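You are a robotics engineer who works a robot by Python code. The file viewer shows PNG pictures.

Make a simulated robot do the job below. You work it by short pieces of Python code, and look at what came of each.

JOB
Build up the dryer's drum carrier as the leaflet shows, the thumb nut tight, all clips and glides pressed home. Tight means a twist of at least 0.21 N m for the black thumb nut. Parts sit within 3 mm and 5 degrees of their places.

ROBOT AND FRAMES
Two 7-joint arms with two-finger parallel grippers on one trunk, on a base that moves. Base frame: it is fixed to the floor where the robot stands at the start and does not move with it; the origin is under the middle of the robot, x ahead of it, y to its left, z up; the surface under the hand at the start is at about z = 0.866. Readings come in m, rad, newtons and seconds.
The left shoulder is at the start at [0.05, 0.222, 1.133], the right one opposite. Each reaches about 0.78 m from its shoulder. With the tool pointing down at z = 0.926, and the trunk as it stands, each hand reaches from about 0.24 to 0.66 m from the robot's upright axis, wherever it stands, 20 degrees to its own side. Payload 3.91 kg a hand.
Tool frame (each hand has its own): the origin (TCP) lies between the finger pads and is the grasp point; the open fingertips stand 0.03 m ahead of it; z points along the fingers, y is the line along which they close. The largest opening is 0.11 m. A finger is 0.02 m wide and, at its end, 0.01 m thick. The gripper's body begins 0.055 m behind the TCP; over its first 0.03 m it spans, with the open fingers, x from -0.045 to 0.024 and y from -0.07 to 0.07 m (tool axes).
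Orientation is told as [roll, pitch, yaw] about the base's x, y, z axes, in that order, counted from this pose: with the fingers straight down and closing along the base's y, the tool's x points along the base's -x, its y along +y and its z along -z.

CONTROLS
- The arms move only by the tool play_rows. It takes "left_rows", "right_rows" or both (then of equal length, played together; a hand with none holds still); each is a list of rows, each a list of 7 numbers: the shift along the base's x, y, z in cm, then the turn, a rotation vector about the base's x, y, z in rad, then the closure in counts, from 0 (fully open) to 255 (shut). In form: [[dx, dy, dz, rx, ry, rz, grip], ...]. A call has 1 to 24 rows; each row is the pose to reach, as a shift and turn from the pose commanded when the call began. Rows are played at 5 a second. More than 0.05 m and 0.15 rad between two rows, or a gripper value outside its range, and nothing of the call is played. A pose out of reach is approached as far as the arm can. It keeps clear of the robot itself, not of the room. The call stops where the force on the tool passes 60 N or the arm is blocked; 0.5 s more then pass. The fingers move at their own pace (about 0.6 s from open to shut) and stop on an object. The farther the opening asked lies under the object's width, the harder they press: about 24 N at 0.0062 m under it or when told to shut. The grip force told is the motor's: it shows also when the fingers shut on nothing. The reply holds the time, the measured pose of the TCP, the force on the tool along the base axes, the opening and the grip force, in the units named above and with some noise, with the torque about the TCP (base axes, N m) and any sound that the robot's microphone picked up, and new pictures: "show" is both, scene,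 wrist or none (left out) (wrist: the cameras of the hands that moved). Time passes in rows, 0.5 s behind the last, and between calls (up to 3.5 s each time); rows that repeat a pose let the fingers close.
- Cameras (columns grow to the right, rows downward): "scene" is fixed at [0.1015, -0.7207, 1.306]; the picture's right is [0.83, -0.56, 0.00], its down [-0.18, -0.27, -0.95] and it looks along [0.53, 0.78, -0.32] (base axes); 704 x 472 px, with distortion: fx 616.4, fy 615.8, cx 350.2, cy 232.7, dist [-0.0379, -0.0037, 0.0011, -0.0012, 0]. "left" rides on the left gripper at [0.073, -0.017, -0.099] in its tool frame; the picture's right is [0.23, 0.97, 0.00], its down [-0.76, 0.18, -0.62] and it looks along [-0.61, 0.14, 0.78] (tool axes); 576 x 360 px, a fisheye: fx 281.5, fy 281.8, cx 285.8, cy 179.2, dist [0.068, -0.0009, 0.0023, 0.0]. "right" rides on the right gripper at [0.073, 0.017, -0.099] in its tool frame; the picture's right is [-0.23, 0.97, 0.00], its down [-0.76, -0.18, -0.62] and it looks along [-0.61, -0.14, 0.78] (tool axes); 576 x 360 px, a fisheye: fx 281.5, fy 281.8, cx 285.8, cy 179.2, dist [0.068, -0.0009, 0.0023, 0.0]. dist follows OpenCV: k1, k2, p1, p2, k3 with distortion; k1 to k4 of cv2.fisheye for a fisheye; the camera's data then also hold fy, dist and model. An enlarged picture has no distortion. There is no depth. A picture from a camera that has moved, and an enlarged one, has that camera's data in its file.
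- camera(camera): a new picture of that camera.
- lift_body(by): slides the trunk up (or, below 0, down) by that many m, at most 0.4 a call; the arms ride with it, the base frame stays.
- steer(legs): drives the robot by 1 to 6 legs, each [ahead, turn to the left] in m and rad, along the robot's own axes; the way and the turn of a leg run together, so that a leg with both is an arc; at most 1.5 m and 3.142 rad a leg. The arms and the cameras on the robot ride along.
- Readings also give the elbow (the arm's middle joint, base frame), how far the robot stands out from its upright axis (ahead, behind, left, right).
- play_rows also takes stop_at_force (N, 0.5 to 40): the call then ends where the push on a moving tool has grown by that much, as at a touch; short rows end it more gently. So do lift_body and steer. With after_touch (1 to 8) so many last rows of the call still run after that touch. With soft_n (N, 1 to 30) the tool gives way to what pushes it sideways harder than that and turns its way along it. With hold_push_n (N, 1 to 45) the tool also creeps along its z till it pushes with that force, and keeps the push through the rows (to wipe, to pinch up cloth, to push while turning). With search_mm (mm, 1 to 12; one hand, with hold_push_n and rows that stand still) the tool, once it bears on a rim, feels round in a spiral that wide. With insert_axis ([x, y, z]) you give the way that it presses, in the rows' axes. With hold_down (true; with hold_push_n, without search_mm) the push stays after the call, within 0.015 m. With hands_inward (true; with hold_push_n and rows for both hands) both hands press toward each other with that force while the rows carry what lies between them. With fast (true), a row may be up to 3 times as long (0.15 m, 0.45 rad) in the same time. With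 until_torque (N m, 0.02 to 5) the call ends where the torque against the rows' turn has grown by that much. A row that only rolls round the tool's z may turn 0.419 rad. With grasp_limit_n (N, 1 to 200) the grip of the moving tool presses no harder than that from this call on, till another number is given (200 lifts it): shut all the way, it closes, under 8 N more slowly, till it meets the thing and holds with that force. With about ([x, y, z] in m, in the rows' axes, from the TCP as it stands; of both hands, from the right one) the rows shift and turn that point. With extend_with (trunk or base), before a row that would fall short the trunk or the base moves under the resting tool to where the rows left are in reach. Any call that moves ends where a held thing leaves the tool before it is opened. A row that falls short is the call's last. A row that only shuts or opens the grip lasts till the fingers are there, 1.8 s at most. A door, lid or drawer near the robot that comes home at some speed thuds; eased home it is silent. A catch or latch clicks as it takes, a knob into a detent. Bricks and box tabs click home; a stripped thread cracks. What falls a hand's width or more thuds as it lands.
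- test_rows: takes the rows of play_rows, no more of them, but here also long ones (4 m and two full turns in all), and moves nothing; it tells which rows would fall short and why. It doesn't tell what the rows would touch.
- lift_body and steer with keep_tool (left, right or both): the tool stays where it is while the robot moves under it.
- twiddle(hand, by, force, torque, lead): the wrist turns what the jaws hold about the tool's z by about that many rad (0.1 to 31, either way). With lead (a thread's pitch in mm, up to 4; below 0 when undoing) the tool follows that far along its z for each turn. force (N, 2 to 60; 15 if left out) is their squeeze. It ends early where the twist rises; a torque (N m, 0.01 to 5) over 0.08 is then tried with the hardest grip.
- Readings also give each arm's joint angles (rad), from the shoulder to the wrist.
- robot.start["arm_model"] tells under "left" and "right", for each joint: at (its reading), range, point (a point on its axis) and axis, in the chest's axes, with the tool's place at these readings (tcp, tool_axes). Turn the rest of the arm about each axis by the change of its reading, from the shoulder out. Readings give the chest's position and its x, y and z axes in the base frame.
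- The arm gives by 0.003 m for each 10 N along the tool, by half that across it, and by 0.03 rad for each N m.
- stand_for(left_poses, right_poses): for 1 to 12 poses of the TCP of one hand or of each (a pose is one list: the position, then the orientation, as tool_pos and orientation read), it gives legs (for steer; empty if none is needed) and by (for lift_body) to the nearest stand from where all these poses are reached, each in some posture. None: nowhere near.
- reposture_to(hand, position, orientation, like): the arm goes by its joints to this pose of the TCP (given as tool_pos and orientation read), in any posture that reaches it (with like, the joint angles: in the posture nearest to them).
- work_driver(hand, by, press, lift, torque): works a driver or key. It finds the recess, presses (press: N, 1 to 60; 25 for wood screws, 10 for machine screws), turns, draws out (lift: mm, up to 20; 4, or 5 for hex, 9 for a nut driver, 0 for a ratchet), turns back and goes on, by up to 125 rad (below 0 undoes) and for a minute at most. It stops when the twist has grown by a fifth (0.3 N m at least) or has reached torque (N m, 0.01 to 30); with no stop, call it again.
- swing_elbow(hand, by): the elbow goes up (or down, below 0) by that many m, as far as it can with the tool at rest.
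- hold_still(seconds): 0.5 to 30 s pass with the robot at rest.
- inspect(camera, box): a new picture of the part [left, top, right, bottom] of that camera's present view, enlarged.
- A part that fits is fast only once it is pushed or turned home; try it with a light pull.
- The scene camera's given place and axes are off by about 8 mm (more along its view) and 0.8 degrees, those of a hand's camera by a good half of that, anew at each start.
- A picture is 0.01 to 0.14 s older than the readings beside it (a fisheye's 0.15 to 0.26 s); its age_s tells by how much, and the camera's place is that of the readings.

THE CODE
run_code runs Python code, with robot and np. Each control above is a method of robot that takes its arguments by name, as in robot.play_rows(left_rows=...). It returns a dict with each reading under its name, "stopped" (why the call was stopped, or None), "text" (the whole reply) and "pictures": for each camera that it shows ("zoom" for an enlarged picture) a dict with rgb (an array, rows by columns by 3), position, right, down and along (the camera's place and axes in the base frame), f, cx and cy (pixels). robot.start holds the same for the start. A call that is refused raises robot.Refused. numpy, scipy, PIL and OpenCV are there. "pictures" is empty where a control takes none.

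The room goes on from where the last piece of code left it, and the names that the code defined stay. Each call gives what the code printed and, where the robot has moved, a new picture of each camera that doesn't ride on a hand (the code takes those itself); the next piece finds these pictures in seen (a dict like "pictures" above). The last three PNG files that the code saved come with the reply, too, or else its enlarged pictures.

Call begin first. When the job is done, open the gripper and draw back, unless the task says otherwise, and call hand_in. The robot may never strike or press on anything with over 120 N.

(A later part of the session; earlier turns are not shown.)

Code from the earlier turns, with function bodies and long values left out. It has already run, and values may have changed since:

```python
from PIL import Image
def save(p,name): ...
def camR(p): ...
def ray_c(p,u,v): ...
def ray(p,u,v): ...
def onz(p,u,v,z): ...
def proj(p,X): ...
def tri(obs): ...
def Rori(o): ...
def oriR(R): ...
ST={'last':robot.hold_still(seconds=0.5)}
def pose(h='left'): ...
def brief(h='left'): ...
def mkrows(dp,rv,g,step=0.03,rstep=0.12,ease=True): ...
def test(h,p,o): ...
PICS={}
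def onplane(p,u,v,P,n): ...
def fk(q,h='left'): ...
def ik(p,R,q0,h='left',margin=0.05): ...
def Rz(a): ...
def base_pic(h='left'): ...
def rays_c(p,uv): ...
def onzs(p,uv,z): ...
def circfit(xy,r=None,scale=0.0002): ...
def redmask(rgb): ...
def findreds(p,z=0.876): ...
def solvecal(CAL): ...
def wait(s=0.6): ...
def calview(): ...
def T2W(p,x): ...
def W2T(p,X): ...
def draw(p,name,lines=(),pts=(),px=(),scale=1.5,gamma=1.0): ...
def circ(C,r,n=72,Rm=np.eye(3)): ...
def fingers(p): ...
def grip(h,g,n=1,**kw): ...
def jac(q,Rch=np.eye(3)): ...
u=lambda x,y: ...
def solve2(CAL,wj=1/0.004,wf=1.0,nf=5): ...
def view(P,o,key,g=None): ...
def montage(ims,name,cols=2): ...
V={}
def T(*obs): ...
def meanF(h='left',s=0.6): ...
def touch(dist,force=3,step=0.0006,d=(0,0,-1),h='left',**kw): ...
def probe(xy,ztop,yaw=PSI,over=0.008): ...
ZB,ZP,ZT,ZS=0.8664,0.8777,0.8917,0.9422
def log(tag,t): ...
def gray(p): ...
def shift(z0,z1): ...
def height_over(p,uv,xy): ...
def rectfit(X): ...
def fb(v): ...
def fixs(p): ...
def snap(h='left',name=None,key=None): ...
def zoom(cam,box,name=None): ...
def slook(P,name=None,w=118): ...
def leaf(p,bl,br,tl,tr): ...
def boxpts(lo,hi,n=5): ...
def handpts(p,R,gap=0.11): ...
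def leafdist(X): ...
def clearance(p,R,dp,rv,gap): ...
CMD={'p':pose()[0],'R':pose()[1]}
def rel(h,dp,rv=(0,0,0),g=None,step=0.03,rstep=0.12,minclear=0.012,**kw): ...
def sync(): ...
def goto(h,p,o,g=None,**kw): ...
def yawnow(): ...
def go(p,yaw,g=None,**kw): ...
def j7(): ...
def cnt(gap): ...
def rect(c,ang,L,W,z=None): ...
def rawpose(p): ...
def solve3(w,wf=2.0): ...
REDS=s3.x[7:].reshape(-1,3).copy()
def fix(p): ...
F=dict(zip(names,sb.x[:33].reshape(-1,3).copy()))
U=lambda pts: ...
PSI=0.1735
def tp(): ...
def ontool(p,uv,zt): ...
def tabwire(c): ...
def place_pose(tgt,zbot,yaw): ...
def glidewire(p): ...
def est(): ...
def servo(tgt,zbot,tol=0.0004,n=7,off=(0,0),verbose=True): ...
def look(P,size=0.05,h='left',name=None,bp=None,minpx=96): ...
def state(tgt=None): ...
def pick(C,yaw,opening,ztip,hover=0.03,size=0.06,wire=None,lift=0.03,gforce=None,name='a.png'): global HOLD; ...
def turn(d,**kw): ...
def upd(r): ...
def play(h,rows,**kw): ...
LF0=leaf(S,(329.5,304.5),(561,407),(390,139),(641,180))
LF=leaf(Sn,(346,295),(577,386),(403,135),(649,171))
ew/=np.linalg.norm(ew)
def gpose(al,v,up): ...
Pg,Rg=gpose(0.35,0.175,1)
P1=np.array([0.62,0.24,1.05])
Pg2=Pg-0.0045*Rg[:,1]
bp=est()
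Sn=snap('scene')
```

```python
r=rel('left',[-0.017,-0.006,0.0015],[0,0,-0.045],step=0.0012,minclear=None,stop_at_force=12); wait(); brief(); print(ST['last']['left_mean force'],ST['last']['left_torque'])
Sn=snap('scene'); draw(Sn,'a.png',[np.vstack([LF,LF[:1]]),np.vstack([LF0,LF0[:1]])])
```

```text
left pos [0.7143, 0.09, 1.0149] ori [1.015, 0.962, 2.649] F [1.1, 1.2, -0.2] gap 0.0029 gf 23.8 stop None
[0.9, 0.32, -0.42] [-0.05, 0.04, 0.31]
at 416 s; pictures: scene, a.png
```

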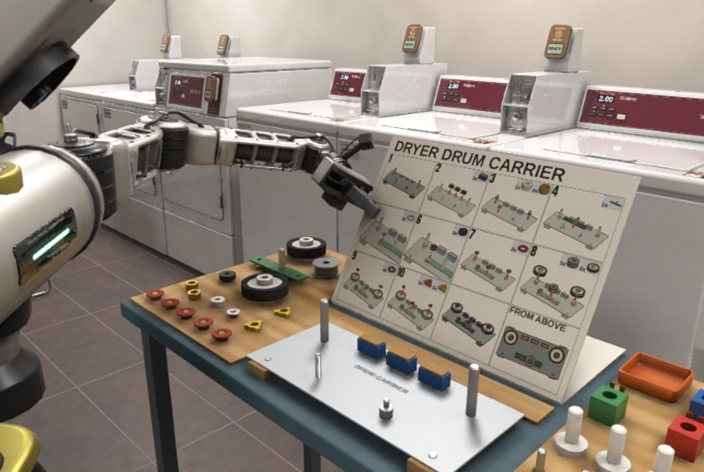

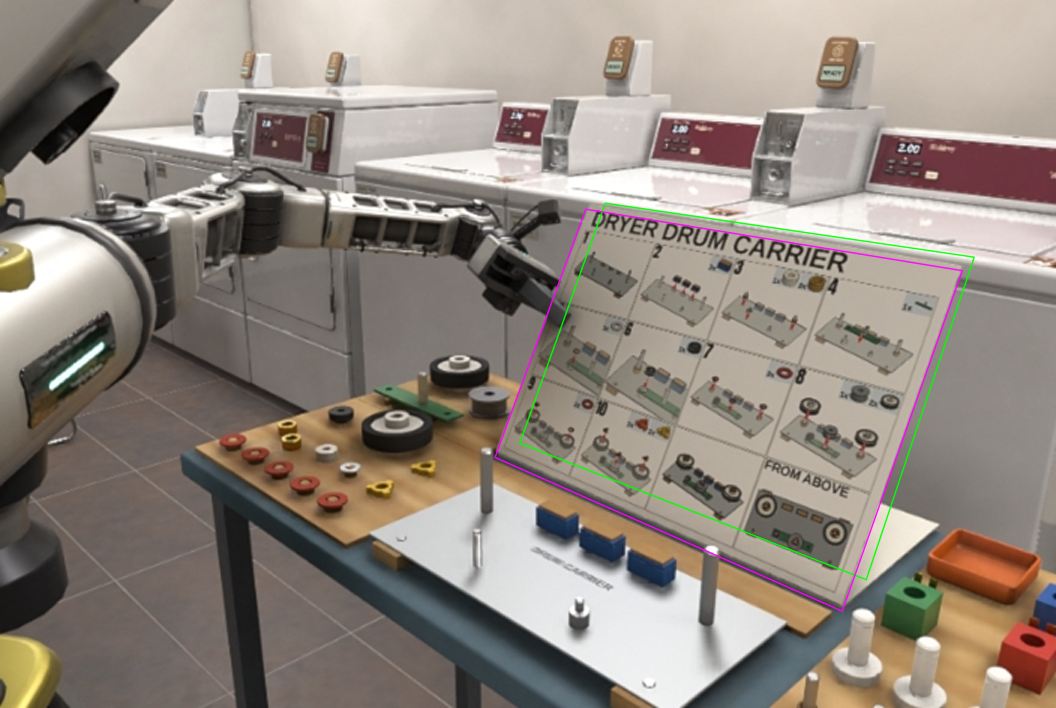

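```python
r=rel('left',[0.0014,-0.008,0.0],[0,0,0.008],step=0.001,minclear=None,stop_at_force=8); wait(); brief()
grip('left',cnt(0.012)); grip('left',cnt(0.05)); wait(); brief()
rel('left',-0.075*CMD['R'][:,2],step=0.008,minclear=None); wait()
Sn=snap('scene'); draw(Sn,'a.png',[np.vstack([LF0,LF0[:1]])])
zoom('scene',[520,310,680,420],'b.png')
bp=est(); save(bp,'c.png'); PICS['lf2']=bp
```

```text
left pos [0.7152, 0.081, 1.0169] ori [1.017, 0.96, 2.639] F [0.3, 0.9, -0.1] gap 0.0029 gf 24.1 stop None
left pos [0.7158, 0.0805, 1.0175] ori [1.016, 0.96, 2.644] F [0.5, 0.5, -0.9] gap 0.0497 gf 0.0 stop None
at 424 s; pictures: scene, a.png, b.png, c.png
```

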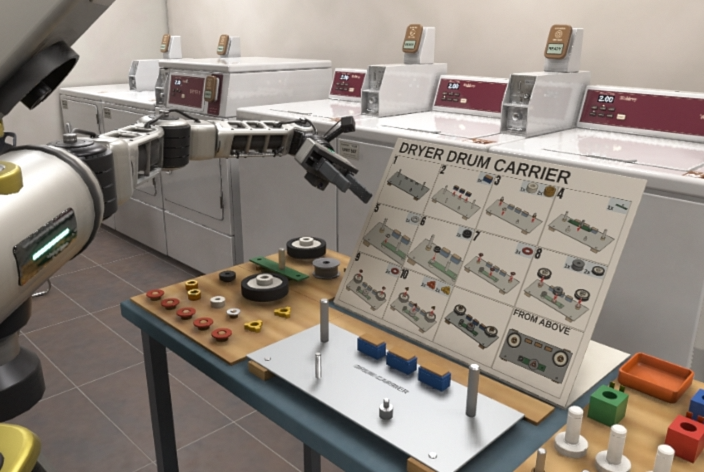

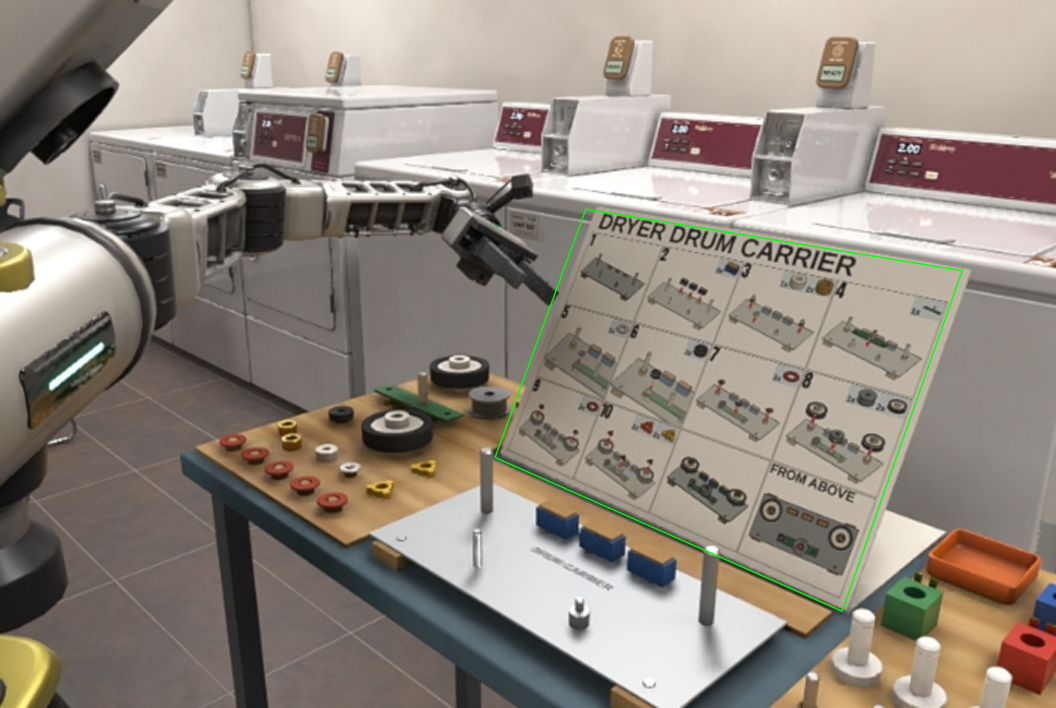

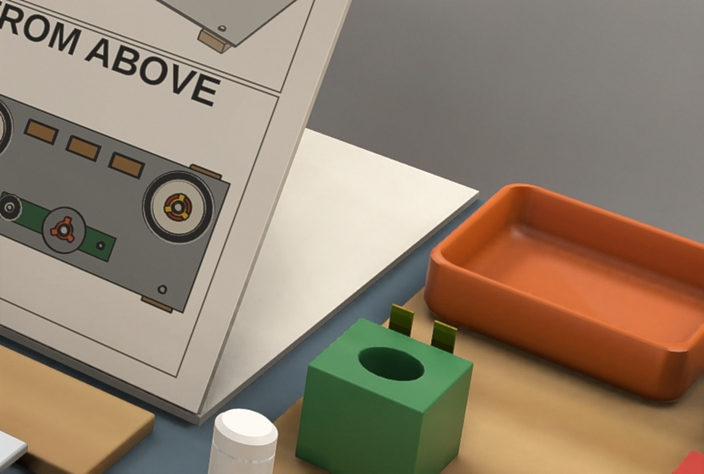

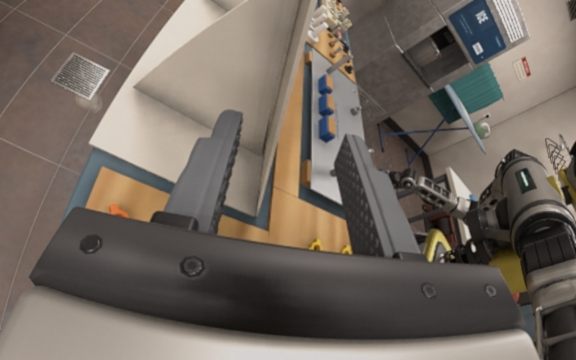

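```python
LFm=LF.copy(); LF=leaf(Sn,(334,303.5),(563,405),(395,138.5),(646,179.5)); print(LF-LF0); LF=LF+[0,0.003,0]
goto('left',[0.62,0.24,1.04],CMD['R'],step=0.02); go([0.59,0.22,1.02],PSI+0.6); print(j7())
PT={'arm':np.array([0.619,0.2263,0.895]),'pulley':np.array([0.689,0.185,0.89]),'wheel2':np.array([0.714,0.291,0.898]),'oclip':np.array([0.763,0.156,0.872])}
bp=view([0.61,0.225,1.0],[0,0,PSI],'v1',g=0); V['v1']=[look(PT['arm'],0.16,bp=bp),look(PT['pulley'],0.07,bp=bp),look(PT['wheel2'],0.10,bp=bp),look(PT['oclip'],0.05,bp=bp)]
montage([z['rgb'] for z in V['v1']],'a.png')
go([0.60,0.25,1.0],PSI+1.5); go([0.60,0.26,1.0],PSI+3.0); go([0.60,0.26,1.0],PSI+4.0); go([0.60,0.26,1.0],-1.4); print(j7())
bp=view([0.665,0.275,1.0],[0,0,-1.4],'v2'); V['v2']=[look(PT['arm'],0.16,bp=bp),look(PT['pulley'],0.07,bp=bp),look(PT['wheel2'],0.10,bp=bp),look(PT['oclip'],0.05,bp=bp)]
montage([z['rgb'] for z in V['v2']],'b.png')
```

```text
[[ 0.0083 -0.0009  0.    ]
 [ 0.0055  0.0013  0.    ]
 [ 0.0154  0.002  -0.0018]
 [ 0.0095 -0.0016  0.0002]]
-1.836
2.119
at 443 s; pictures: scene, a.png, b.png
```

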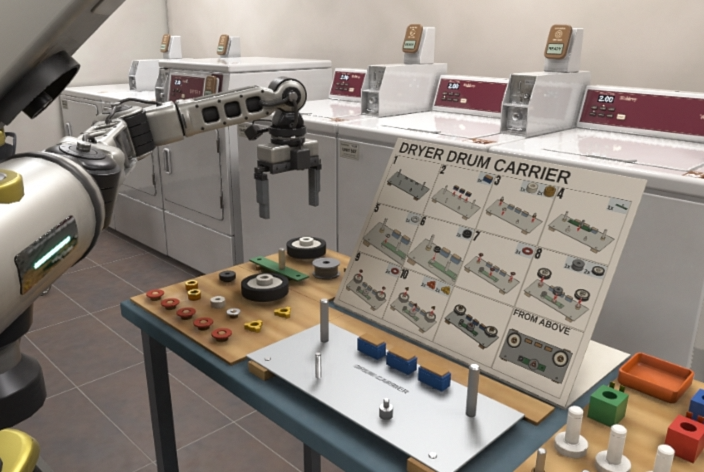

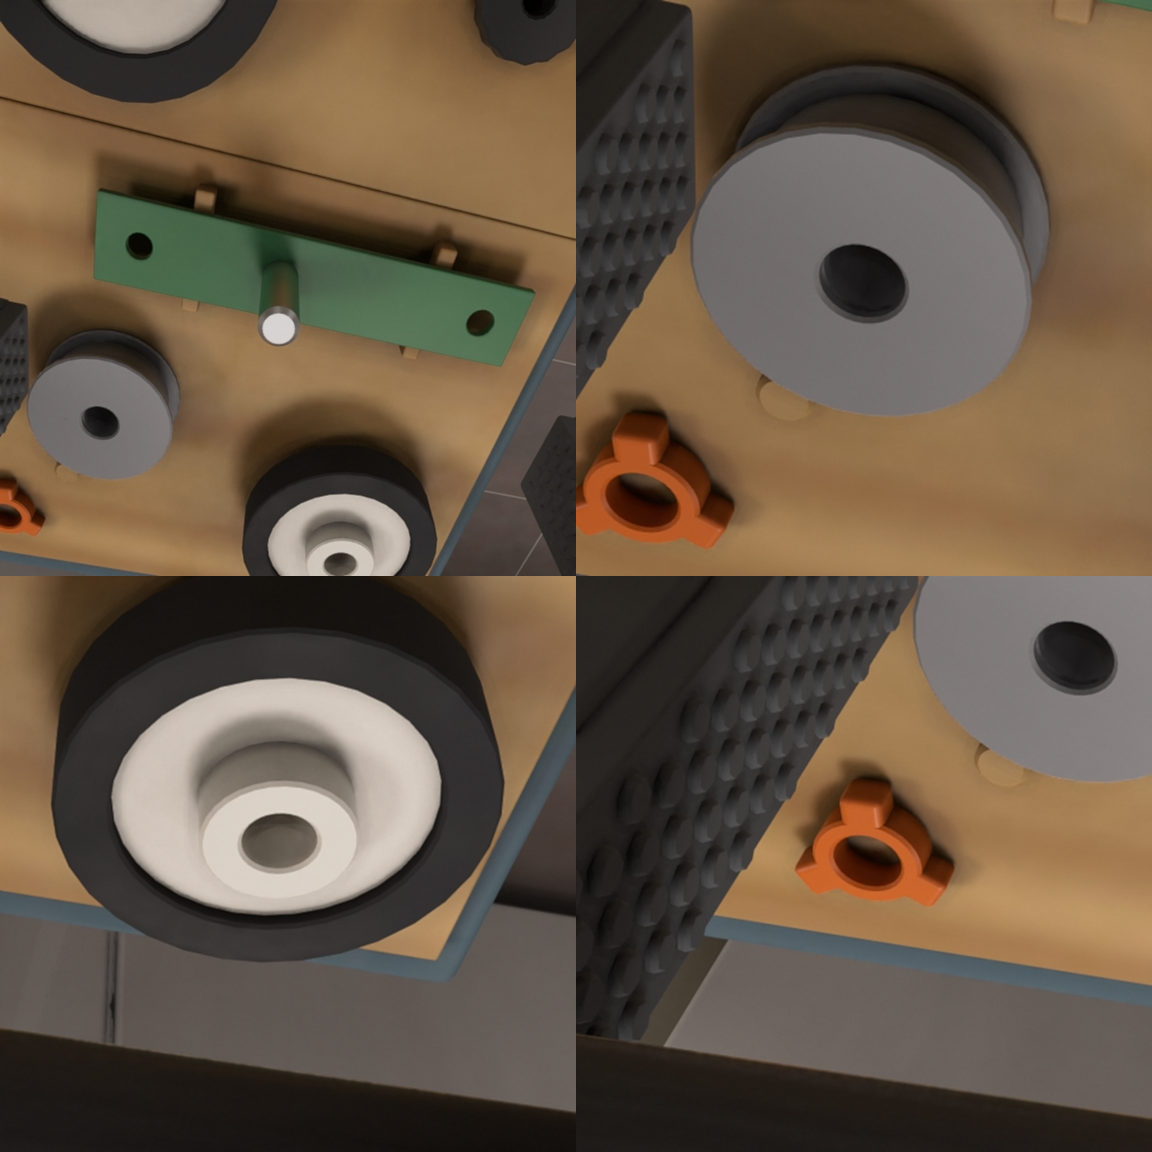

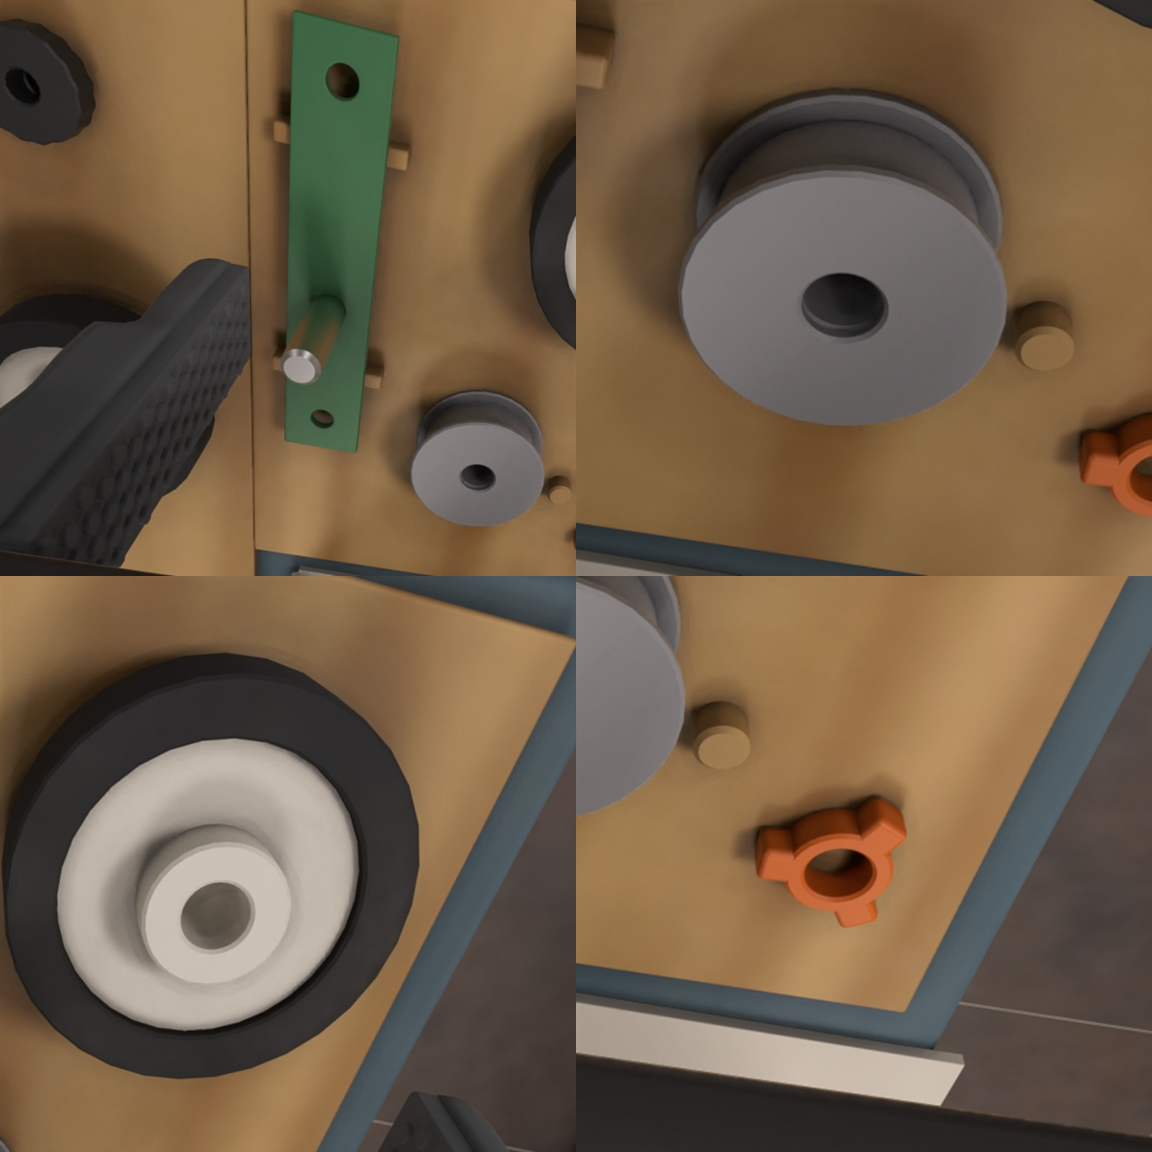

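```python
a,b=V['v1'],V['v2']
for n,i,ua,ub in [('holeP',0,(139,246),(322,418)),('holeS',0,(480,322),(342,81)),('armtop',0,(279,328),(300,369)),('c1',0,(99,191),(285,441)),('c2',0,(94,278),(357,451)),('c3',0,(535,292),(294,13)),('c4',0,(501,366),(398,39)),('pulley',1,(287,283),(269,307)),('wheel2',2,(279,265),(218,341)),('oclip',3,(291,282),(263,297))]:
    PT[n],e=T((a[i],ua),(b[i],ub)); print(n,PT[n],e)
d=PT['holeS']-PT['holeP']; print(np.linalg.norm(d),np.arctan2(-d[0],d[1]),np.linalg.norm((PT['armtop']-PT['holeS'])[:2]),np.linalg.norm((PT['armtop']-PT['holeP'])[:2]),np.linalg.norm(PT['c1']-PT['c2']),np.linalg.norm(PT['c1']-PT['c3']))
def dia(p,u1,u2,z): return round(np.linalg.norm(onz(p,*u1,z)-onz(p,*u2,z))*1000,1)
zA=PT['c1'][2]
print('holes',dia(b[0],(325,81),(359,81),zA),dia(b[0],(310,418),(334,418),zA),dia(a[0],(126,246),(153,246),zA),dia(a[0],(466,322),(494,322),zA),'shaft',dia(a[0],(258,326),(300,326),PT['armtop'][2]))
print('pulley',dia(b[1],(104,297),(430,297),PT['pulley'][2]),dia(b[1],(226,307),(312,307),PT['pulley'][2]))
print('wheel hub',dia(a[2],(202,262),(357,262),PT['wheel2'][2]),dia(a[2],(239,265),(320,265),PT['wheel2'][2]),'tyre',dia(a[2],(52,215),(503,215),PT['wheel2'][2]-0.008))
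print('clip',dia(b[3],(211,297),(315,297),PT['oclip'][2]),dia(b[3],(228,297),(298,297),PT['oclip'][2]))
```

```text
holeP [0.6247 0.1773 0.8802] [0.0002 0.0002]
holeS [0.6045 0.2911 0.8797] [0.0003 0.0003]
armtop [0.6168 0.2225 0.9197] [0.0005 0.0005]
c1 [0.6136 0.1618 0.8809] [0.0006 0.0006]
c2 [0.641  0.1662 0.8792] [0.0003 0.0003]
c3 [0.5888 0.3019 0.8796] [0.0006 0.0006]
c4 [0.6158 0.3068 0.88  ] [0.0006 0.0006]
pulley [0.687  0.1816 0.8913] [0.0004 0.0004]
wheel2 [0.707  0.2861 0.9028] [0.0004 0.0004]
oclip [0.7606 0.1531 0.8748] [0.0003 0.0003]
0.1155656940795783 0.1762575236406233 0.06965542496826618 0.04590894882824855 0.02777671929795282 0.1422258799176425
holes 9.4 9.1 8.6 9.5 shaft 11.7
pulley 51.0 13.5
wheel hub 26.7 14.0 tyre 78.8
clip 19.8 13.3
at 443 s; pictures: none, as the robot has not moved
```

```python
go([0.58,0.24,1.02],-1.4); turn(PSI+1.4-2*np.pi); print(j7()); go([0.52,0.05,1.04],PSI); go([0.49,-0.08,1.04],PSI)
def drive(legs):
    r=upd(robot.steer(legs=legs)); wait(); sync(); print(r['stopped'],ST['last']['robot x, y, heading']); brief()
drive([[0,0.57],[-0.118,0],[0,-0.8]])
go([0.42,0.0,1.03],PSI)
PT.update(white=np.array([0.462,0.163,0.879]),brass1=np.array([0.452,0.21,0.879]),brass2=np.array([0.466,0.243,0.879]),nut=np.array([0.515,0.243,0.879]),steel=np.array([0.465,0.115,0.876]),y1=np.array([0.47,0.06,0.874]),y2=np.array([0.52,0.075,0.874]),wheel1=np.array([0.54,0.15,0.902]))
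bp=view([0.44,0.185,0.99],[0,0,PSI],'v3'); save(bp,'a.png'); print(j7())
V['v3']=[look(PT[k],0.05,bp=bp) for k in ('white','brass1','brass2','nut','steel')]+[look(PT['wheel1'],0.10,bp=bp)]
montage([z['rgb'] for z in V['v3']],'b.png',3)
bp=view([0.48,0.15,0.99],[0,0,PSI+1.57],'v4')
V['v4']=[look(PT[k],0.05,bp=bp) for k in ('white','brass1','brass2','nut','steel')]+[look(PT['wheel1'],0.10,bp=bp)]
montage([z['rgb'] for z in V['v4']],'c.png',3)
```

```text
-2.503
None [-0.0276, -0.1028, -0.796]
left pos [0.3663, -0.1709, 1.0395] ori [0.004, 0.0, -0.059] F [0.2, -0.1, 0.4] gap 0.1098 gf 0.0 stop None
-2.436
at 469 s; pictures: scene, a.png, b.png, c.png
```

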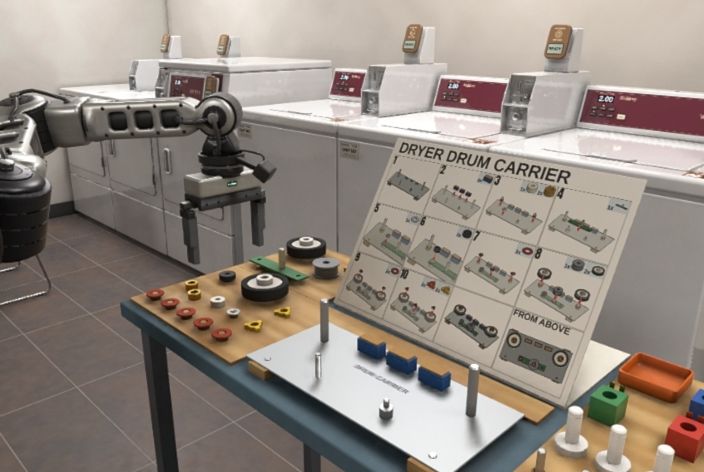

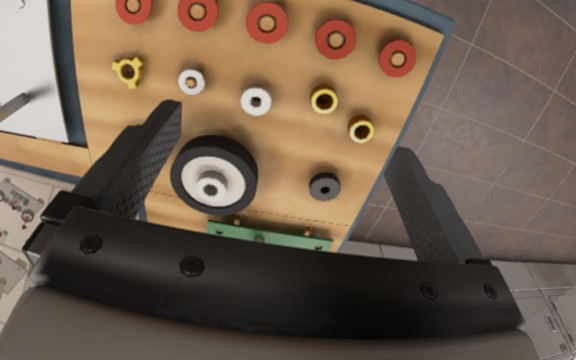

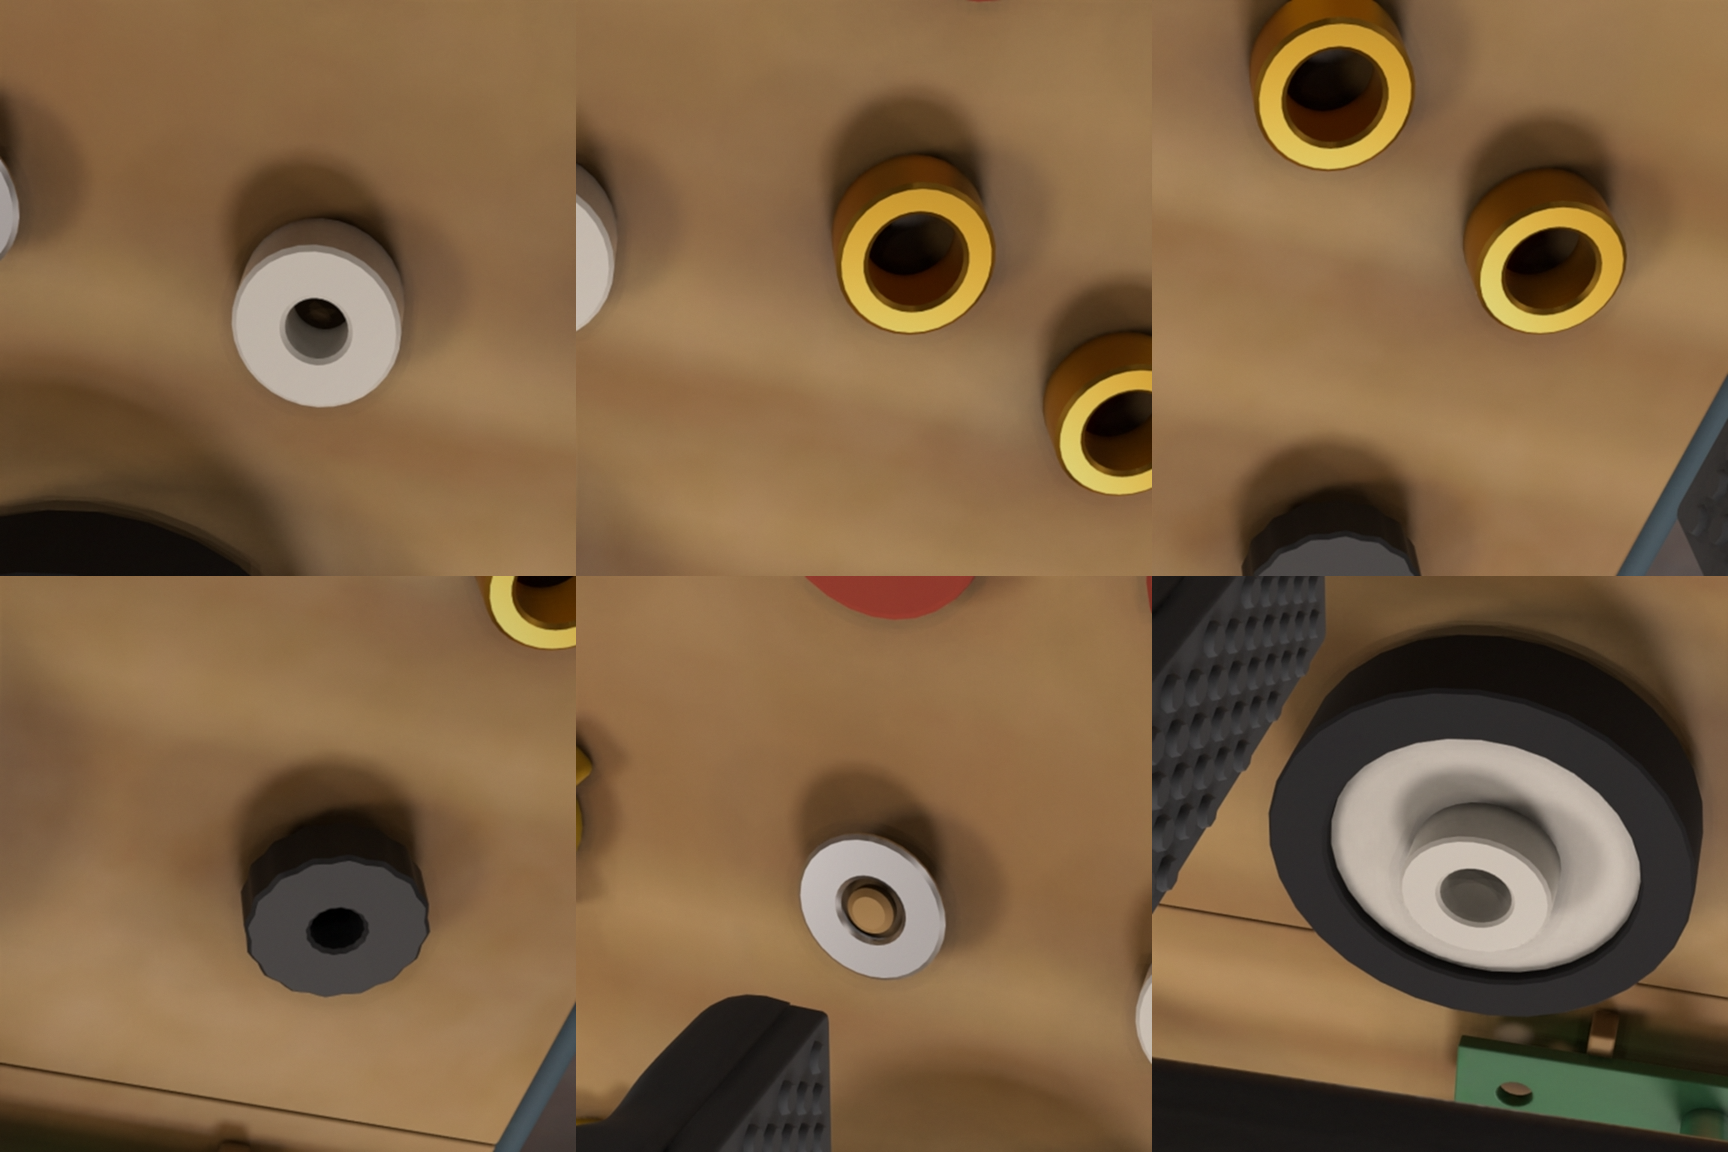

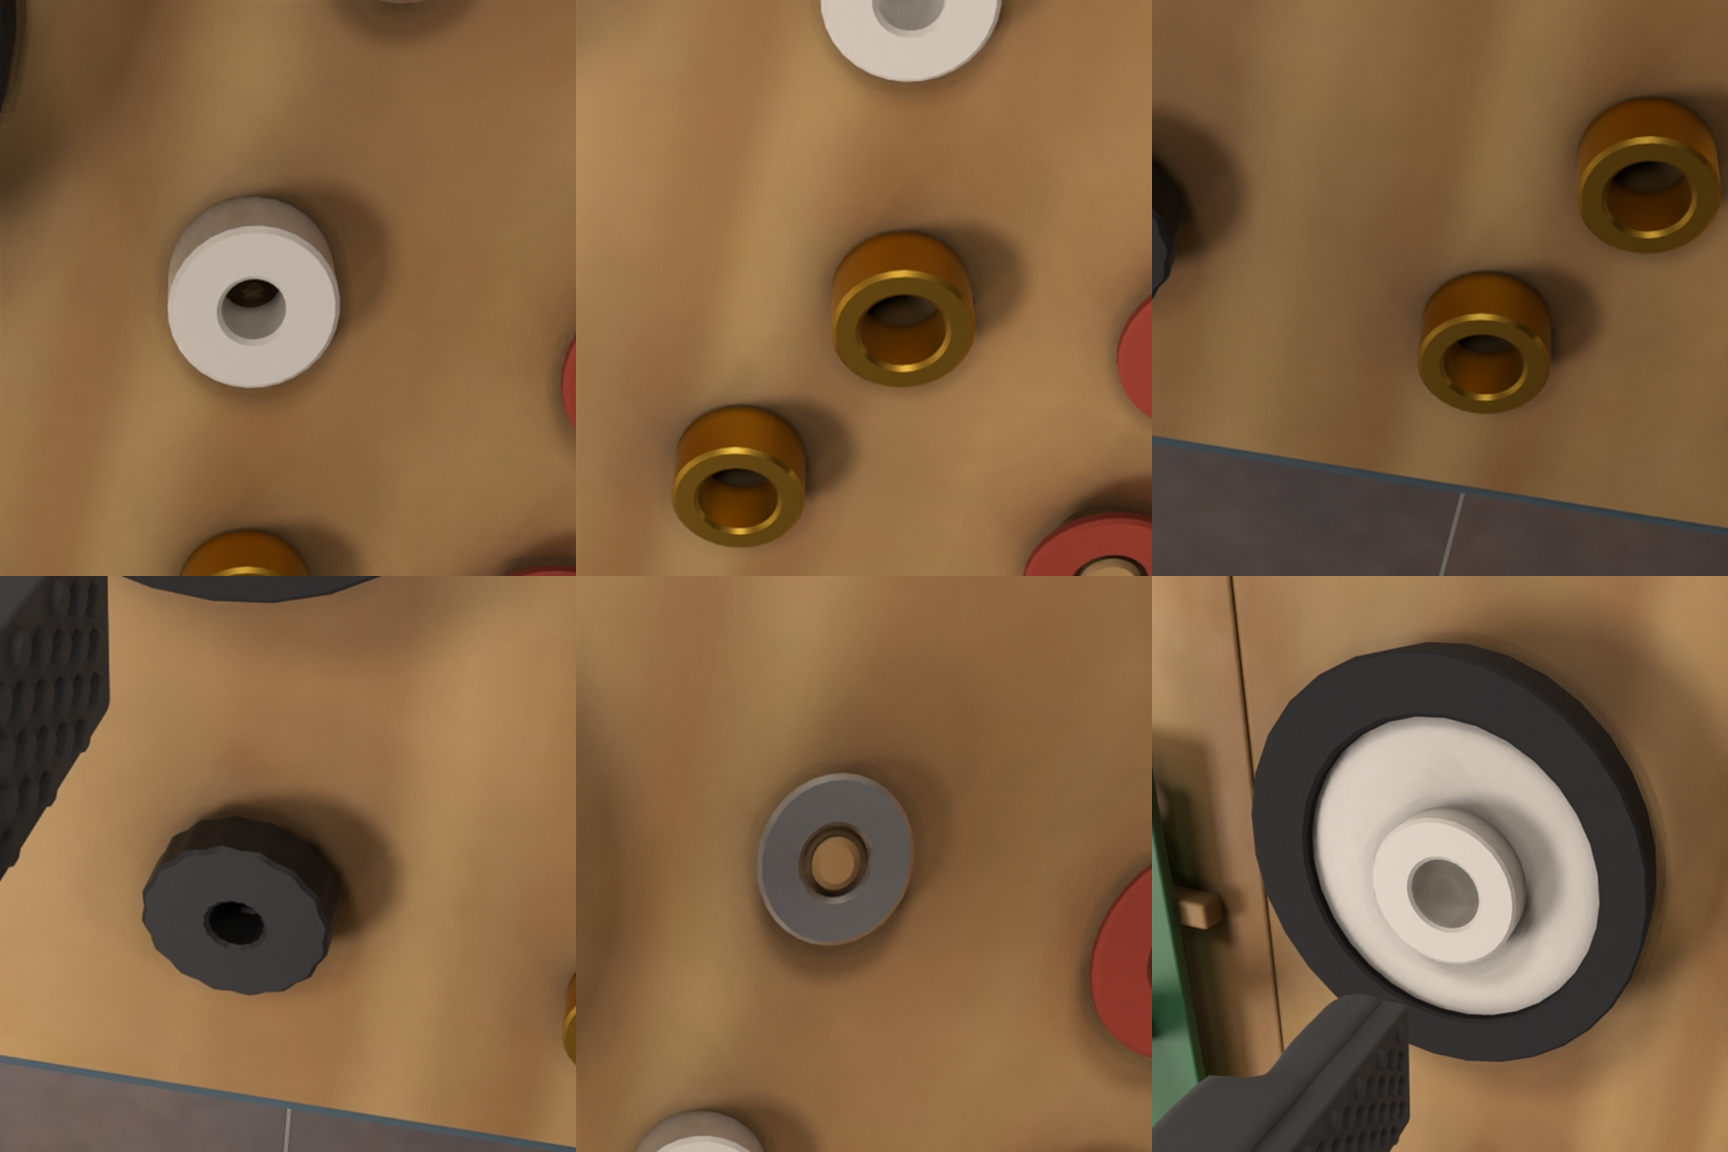

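```python
a,b=V['v3'],V['v4']
for n,i,ua,ub in [('white',0,(316,329),(252,310)),('brass1',1,(916-576,261),(903-576,330)),('brass2',2,(1551-1152,270),(1484-1152,366)),('nut',3,(337,930-576),(235,923-576)),('steel',4,(872-576,909-576),(834-576,860-576)),('wheel1',5,(1474-1152,895-576),(1443-1152,892-576))]:
    PT[n],e=T((a[i],ua),(b[i],ub)); print(n,PT[n],e)
print('white',dia(b[0],(168,305),(340,305),PT['white'][2]),dia(b[0],(217,310),(287,310),PT['white'][2]),dia(b[0],(221,310),(283,310),PT['white'][2]))
print('brass',dia(b[1],(256,326),(399,326),PT['brass1'][2]),dia(b[1],(279,330),(376,330),PT['brass1'][2]),dia(b[1],(284,330),(371,330),PT['brass1'][2]))
print('nut',dia(a[3],(244,352),(429,352),PT['nut'][2]),dia(a[3],(306,354),(368,354),PT['nut'][2]))
print('steel',dia(b[4],(181,285),(337,285),PT['steel'][2]),dia(b[4],(222,284),(293,284),PT['steel'][2]))
bp=view([0.40,0.13,0.99],[0,0,PSI+0.5],'v5')
for i in range(5):
    uv=proj(bp,REDS[i])[0]
    if not(25<uv[0]<550 and 22<uv[1]<225): continue
    for C_,r_,s_ in findreds(look(REDS[i],0.05,bp=bp),0.8759):
        if np.linalg.norm(C_-REDS[i])<0.015: print(i,C_-REDS[i],r_)
montage([slook(P,w=118)['rgb'] for P in (PT['nut'],PT['steel'])],'a.png',1)
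```

```text
white [0.4648 0.1661 0.878 ] [0. 0.]
brass1 [0.4435 0.2155 0.8778] [0.0002 0.0002]
brass2 [0.4544 0.2571 0.8782] [0.0001 0.0001]
nut [0.5225 0.2569 0.8801] [0.0003 0.0003]
steel [0.4686 0.1125 0.8755] [0.0001 0.0001]
wheel1 [0.5464 0.1545 0.9017] [0.0002 0.0002]
white 23.9 9.7 8.6
brass 21.7 14.8 13.3
nut 30.2 10.1
steel 21.9 9.9
0 [ 0.0003 -0.0006 -0.0003] 0.014960837686508629
1 [ 0.0002 -0.0005  0.0004] 0.014920032700192848
2 [ 0.0003 -0.0004  0.0001] 0.014902365577532592
3 [ 0.0002 -0.0004 -0.0001] 0.014969049411965366
at 472 s; pictures: scene, a.png
```

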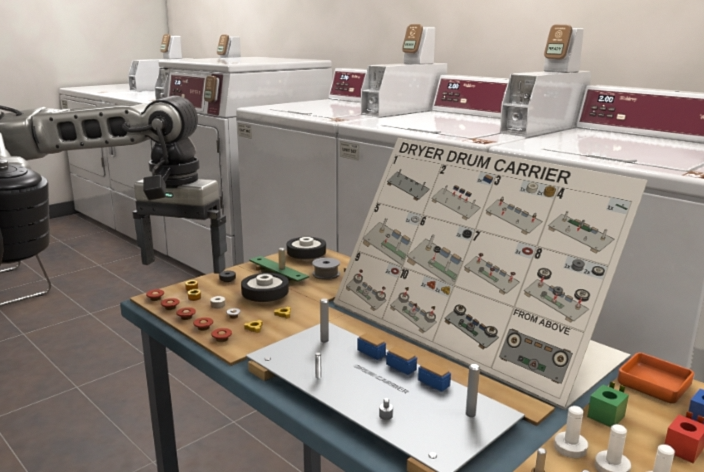

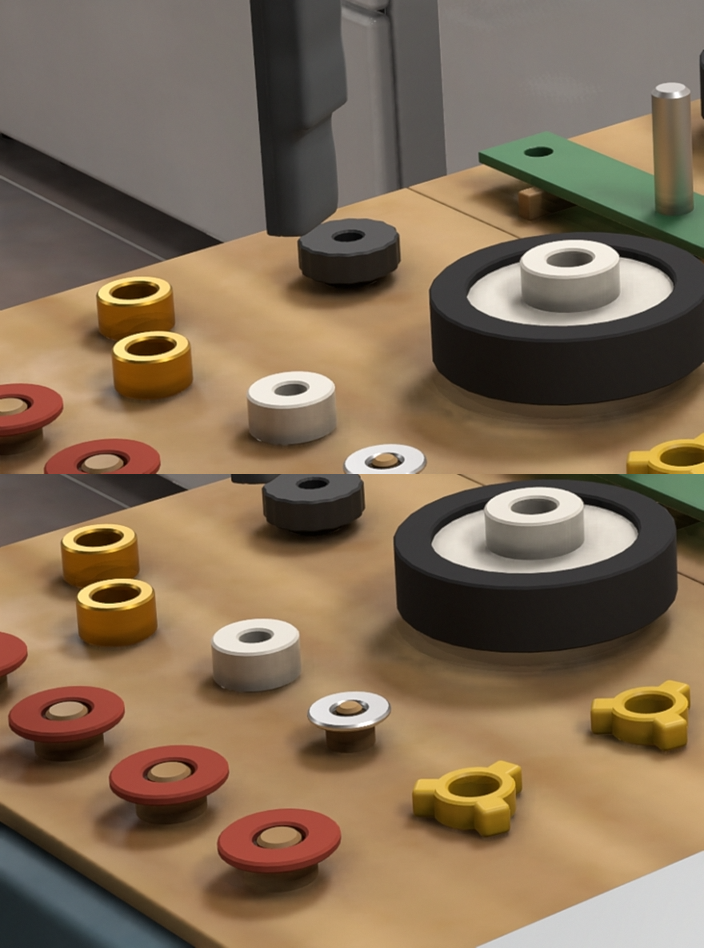

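```python
from scipy.ndimage import map_coordinates, gaussian_filter
def ringfit(p,C,circles,Rm=np.eye(3),rng=0.003,res=0.00015,n=90):
    # circles: (radius, offset along Rm z [, a0, a1]); returns best centre (same plane) and score
    im=p['rgb'].astype(np.float32); im=np.log(im+12)
    gx=np.stack([gaussian_filter(im[...,k],1.2,order=(0,1)) for k in range(3)],-1); gy=np.stack([gaussian_filter(im[...,k],1.2,order=(1,0)) for k in range(3)],-1)
    C=np.array(C,float); H,W=im.shape[:2]
    def scan(C,rng,res):
        g=np.arange(-rng,rng+1e-9,res); DX,DY=np.meshgrid(g,g,indexing='ij'); S_=np.zeros(DX.shape); N=0
        for c in circles:
            a=np.linspace(0,2*np.pi,n,endpoint=False) if len(c)<3 else np.linspace(c[2],c[3],max(8,int(n*(c[3]-c[2])/6.28)))
            X=C+np.c_[c[0]*np.cos(a),c[0]*np.sin(a),np.full(len(a),c[1])]@Rm.T; uv=proj(p,X)
            Jx=(proj(p,X+1e-4*Rm[:,0])-uv)/1e-4; Jy=(proj(p,X+1e-4*Rm[:,1])-uv)/1e-4
            t=-np.sin(a)[:,None]*Jx+np.cos(a)[:,None]*Jy; nr=np.c_[t[:,1],-t[:,0]]/np.linalg.norm(t,axis=1)[:,None]
            u_=np.clip(np.round(uv[:,0,None,None]+Jx[:,0,None,None]*DX+Jy[:,0,None,None]*DY),0,W-1).astype(int); v_=np.clip(np.round(uv[:,1,None,None]+Jx[:,1,None,None]*DX+Jy[:,1,None,None]*DY),0,H-1).astype(int)
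            r_=np.linalg.norm(gx[v_,u_]*nr[:,0,None,None,None]+gy[v_,u_]*nr[:,1,None,None,None],axis=-1)
            S_+=np.sqrt(np.minimum(r_,0.25)).sum(0); N+=len(a)
        S_=gaussian_filter(S_,0.7); i=np.unravel_index(S_.argmax(),S_.shape); return C+DX[i]*Rm[:,0]+DY[i]*Rm[:,1],S_[i]/N
    C,s_=scan(C,rng,res); return scan(C,0.0004,0.00005)
def inhand(guess,circles,size=0.055,name='a.png',rng=0.003):
    bp=est(); z=look(T2W(bp,guess),size,bp=bp); C,s_=ringfit(z,T2W(z,guess),circles,z['tR'],rng); ct=W2T(z,C)
    print('in hand',ct,'score %.3f'%s_)
    im=draw(z,name,[circ(C+c[1]*z['tR'][:,2],c[0],Rm=z['tR']) for c in circles],gamma=0.8,scale=1.0); PICS['h']=z; return ct,im
WH=[(0.00485,0),(0.0114,0)]; BRS=[(0.0074,0),(0.0103,0)]
go([0.46,0.16,0.98],PSI)
ZG,ct=pick(PT['white'],PSI,0.033,ZB+0.002,lift=0.04)
ct,im=inhand([ct[0],-0.0004,ZG-ZB-0.012],WH)
```

```text
servo [[-1.2, 0.2, -13.4], [1.2, 0.2, 0.7], [-0.2, 0.1, 0.5]]
at depth [ 0.9 -0.  -0.6]
left pos [0.4643, 0.1663, 0.8997] ori [-0.004, 0.003, 0.17] F [0.1, -0.9, -1.2] gap 0.0211 gf 24.1 stop None
tcp z [np.float64(0.8990412822275246), np.float64(0.8990400333907805)] F [0.29, -0.27, 0.24] C in tool [-0.0008 -0.0005  0.0211]
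in hand [ 0.0011 -0.0003  0.0206] score 0.341
at 484 s; pictures: scene, a.png
```

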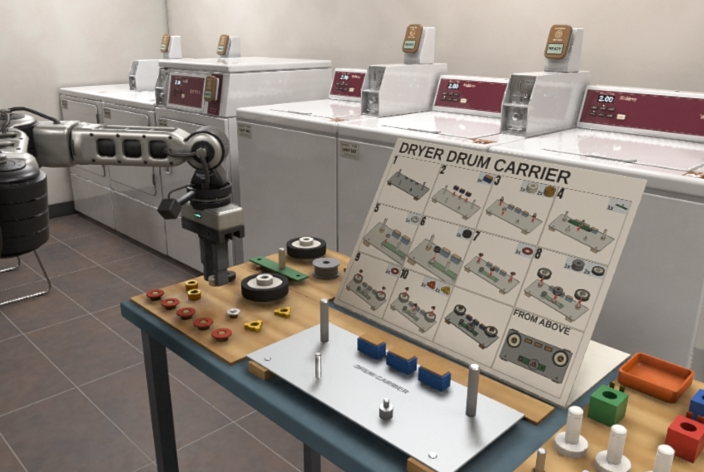

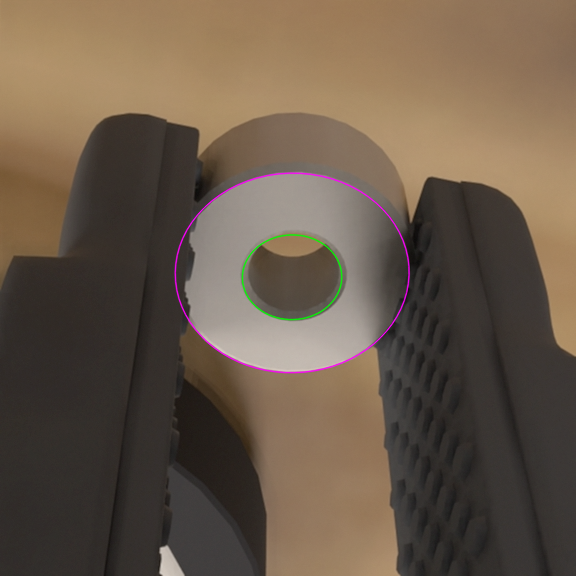

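```python
HOLD=ct+[0,0,0.012]
def above(tgt,zbot,yaw,zsafe=0.975):
    P=place_pose(tgt,zbot,yaw); zs=max(zsafe+HOLD[2],P[2]); p0=CMD['p']
    if p0[2]<zs-0.002: go([p0[0],p0[1],zs],yawnow())
    go([P[0],P[1],zs],yaw); 
    if zs>P[2]+0.012: go(P+[0,0,0.008],yaw,step=0.015)
    go(P,yaw,step=0.004)
def partwire(p,r,h): return [circ(T2W(p,HOLD),r,Rm=p['tR']),circ(T2W(p,HOLD-[0,0,h]),r,Rm=p['tR'])]
def check(tgt,r,h,rt,bp=None,size=0.06):
    bp=bp or est(); z=look(T2W(bp,HOLD+[0.008,0,0]),size,bp=bp); tg=np.array(tgt)
    tw=[circ(tg,rt*0.76),circ([tg[0],tg[1],ZP],rt)]
    i1=draw(z,None,partwire(z,r,h)+tw,scale=1.0,gamma=0.8)
    zs=slook(T2W(bp,HOLD)); i2=draw(zs,None,partwire(z,r,h)+tw,scale=576/472)
    Image.fromarray(np.hstack([i1,i2[:576,140:-140]])).save('a.png'); print('bottom-target',((T2W(z,HOLD)-tg)*1000).round(1),'ori',oriR(z['tR']).round(3)); return z,zs
above(F['stud'],F['stud'][2]+0.006,PSI)
bp=servo(F['stud'],F['stud'][2]+0.004,tol=0.0005,n=5)
z,zs=check(F['stud'],0.012,0.012,0.004,bp)
```

```text
servo [[0.1, 0.3, -1.9], [-0.5, 0.3, 0.4], [-0.6, 0.3, 0.4], [1.3, -0.9, 0.7], [-0.5, 0.9, -0.5], [-0.4, 0.9, -0.4]]
bottom-target [ 0.4 -0.9  4.4] ori [ 0.001 -0.005  0.17 ]
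at 495 s; pictures: scene, a.png
```

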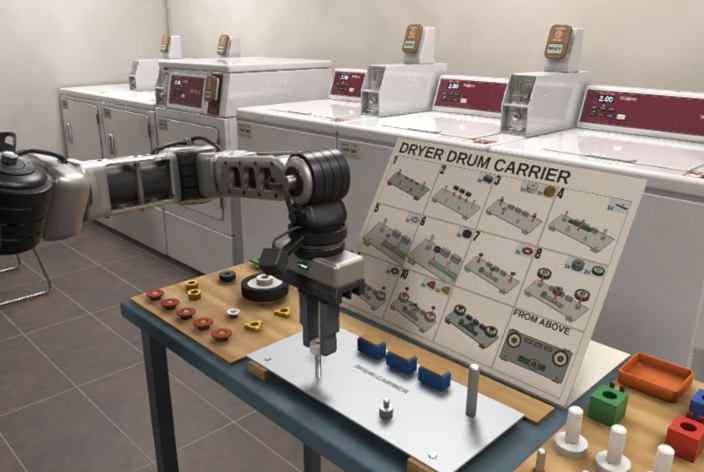

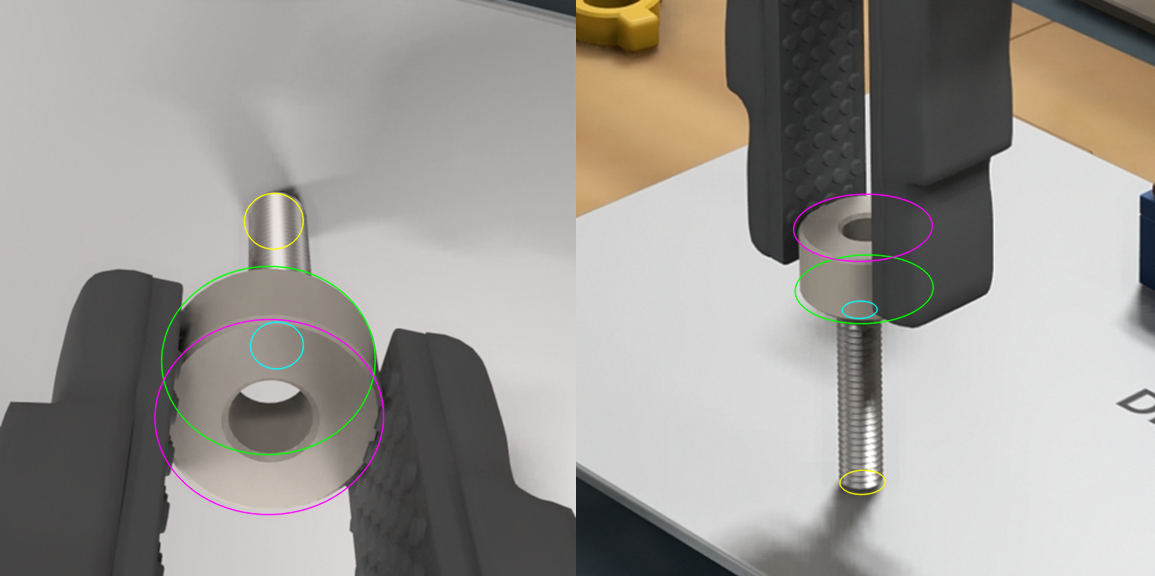

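```python
def servo_down(tgt,ztop,hs=(0.0105,0.008,0.0055,0.0035,0.002),off=(0,0)):
    t=np.array([tgt[0]+off[0],tgt[1]+off[1]]); hist=[]; p=est()
    h=T2W(p,HOLD)
    if h[2]<ztop+hs[0]+0.002: rel('left',[0,0,ztop+hs[0]+0.003-h[2]],step=0.004); p=est()
    for i,hh in enumerate(hs):
        h=T2W(p,HOLD); e=t-h[:2]; hist.append((e*1000).round(1).tolist())
        k=0.9 if i==0 else 0.5
        rel('left',[k*e[0],k*e[1],min(-0.0008,ztop+hh-h[2])],step=0.0015); p=est()
    h=T2W(p,HOLD); e=t-h[:2]; hist.append((e*1000).round(1).tolist()); print('servo',hist,'gap %.4f'%(h[2]-ztop))
    return p,e
bp,e=servo_down(F['stud'],F['stud'][2],off=(0,0.0003))
d=np.array([0.4*e[0],0.4*e[1],-0.009]); r=touch(np.linalg.norm(d),4,step=0.0005,d=d/np.linalg.norm(d)); print(r['stopped']); bp=state(F['stud'])
z,zs=check(F['stud'],0.012,0.012,0.004,bp)
```

```text
servo [[0.0, -0.8], [0.1, 0.9], [-0.1, -0.2], [-0.1, 0.1], [-0.1, 0.1], [-1.4, -0.7]] gap 0.0031
None
bottom z 0.9054 dxy [-0.9  0.4] F [ 0.01  0.11 -0.36] T [0.0, 0.01, 0.02] gap 0.0211 ori [0.001 0.    0.176]
bottom-target [-0.9  0.4 -6.6] ori [0.001 0.    0.176]
at 508 s; pictures: scene, a.png
```

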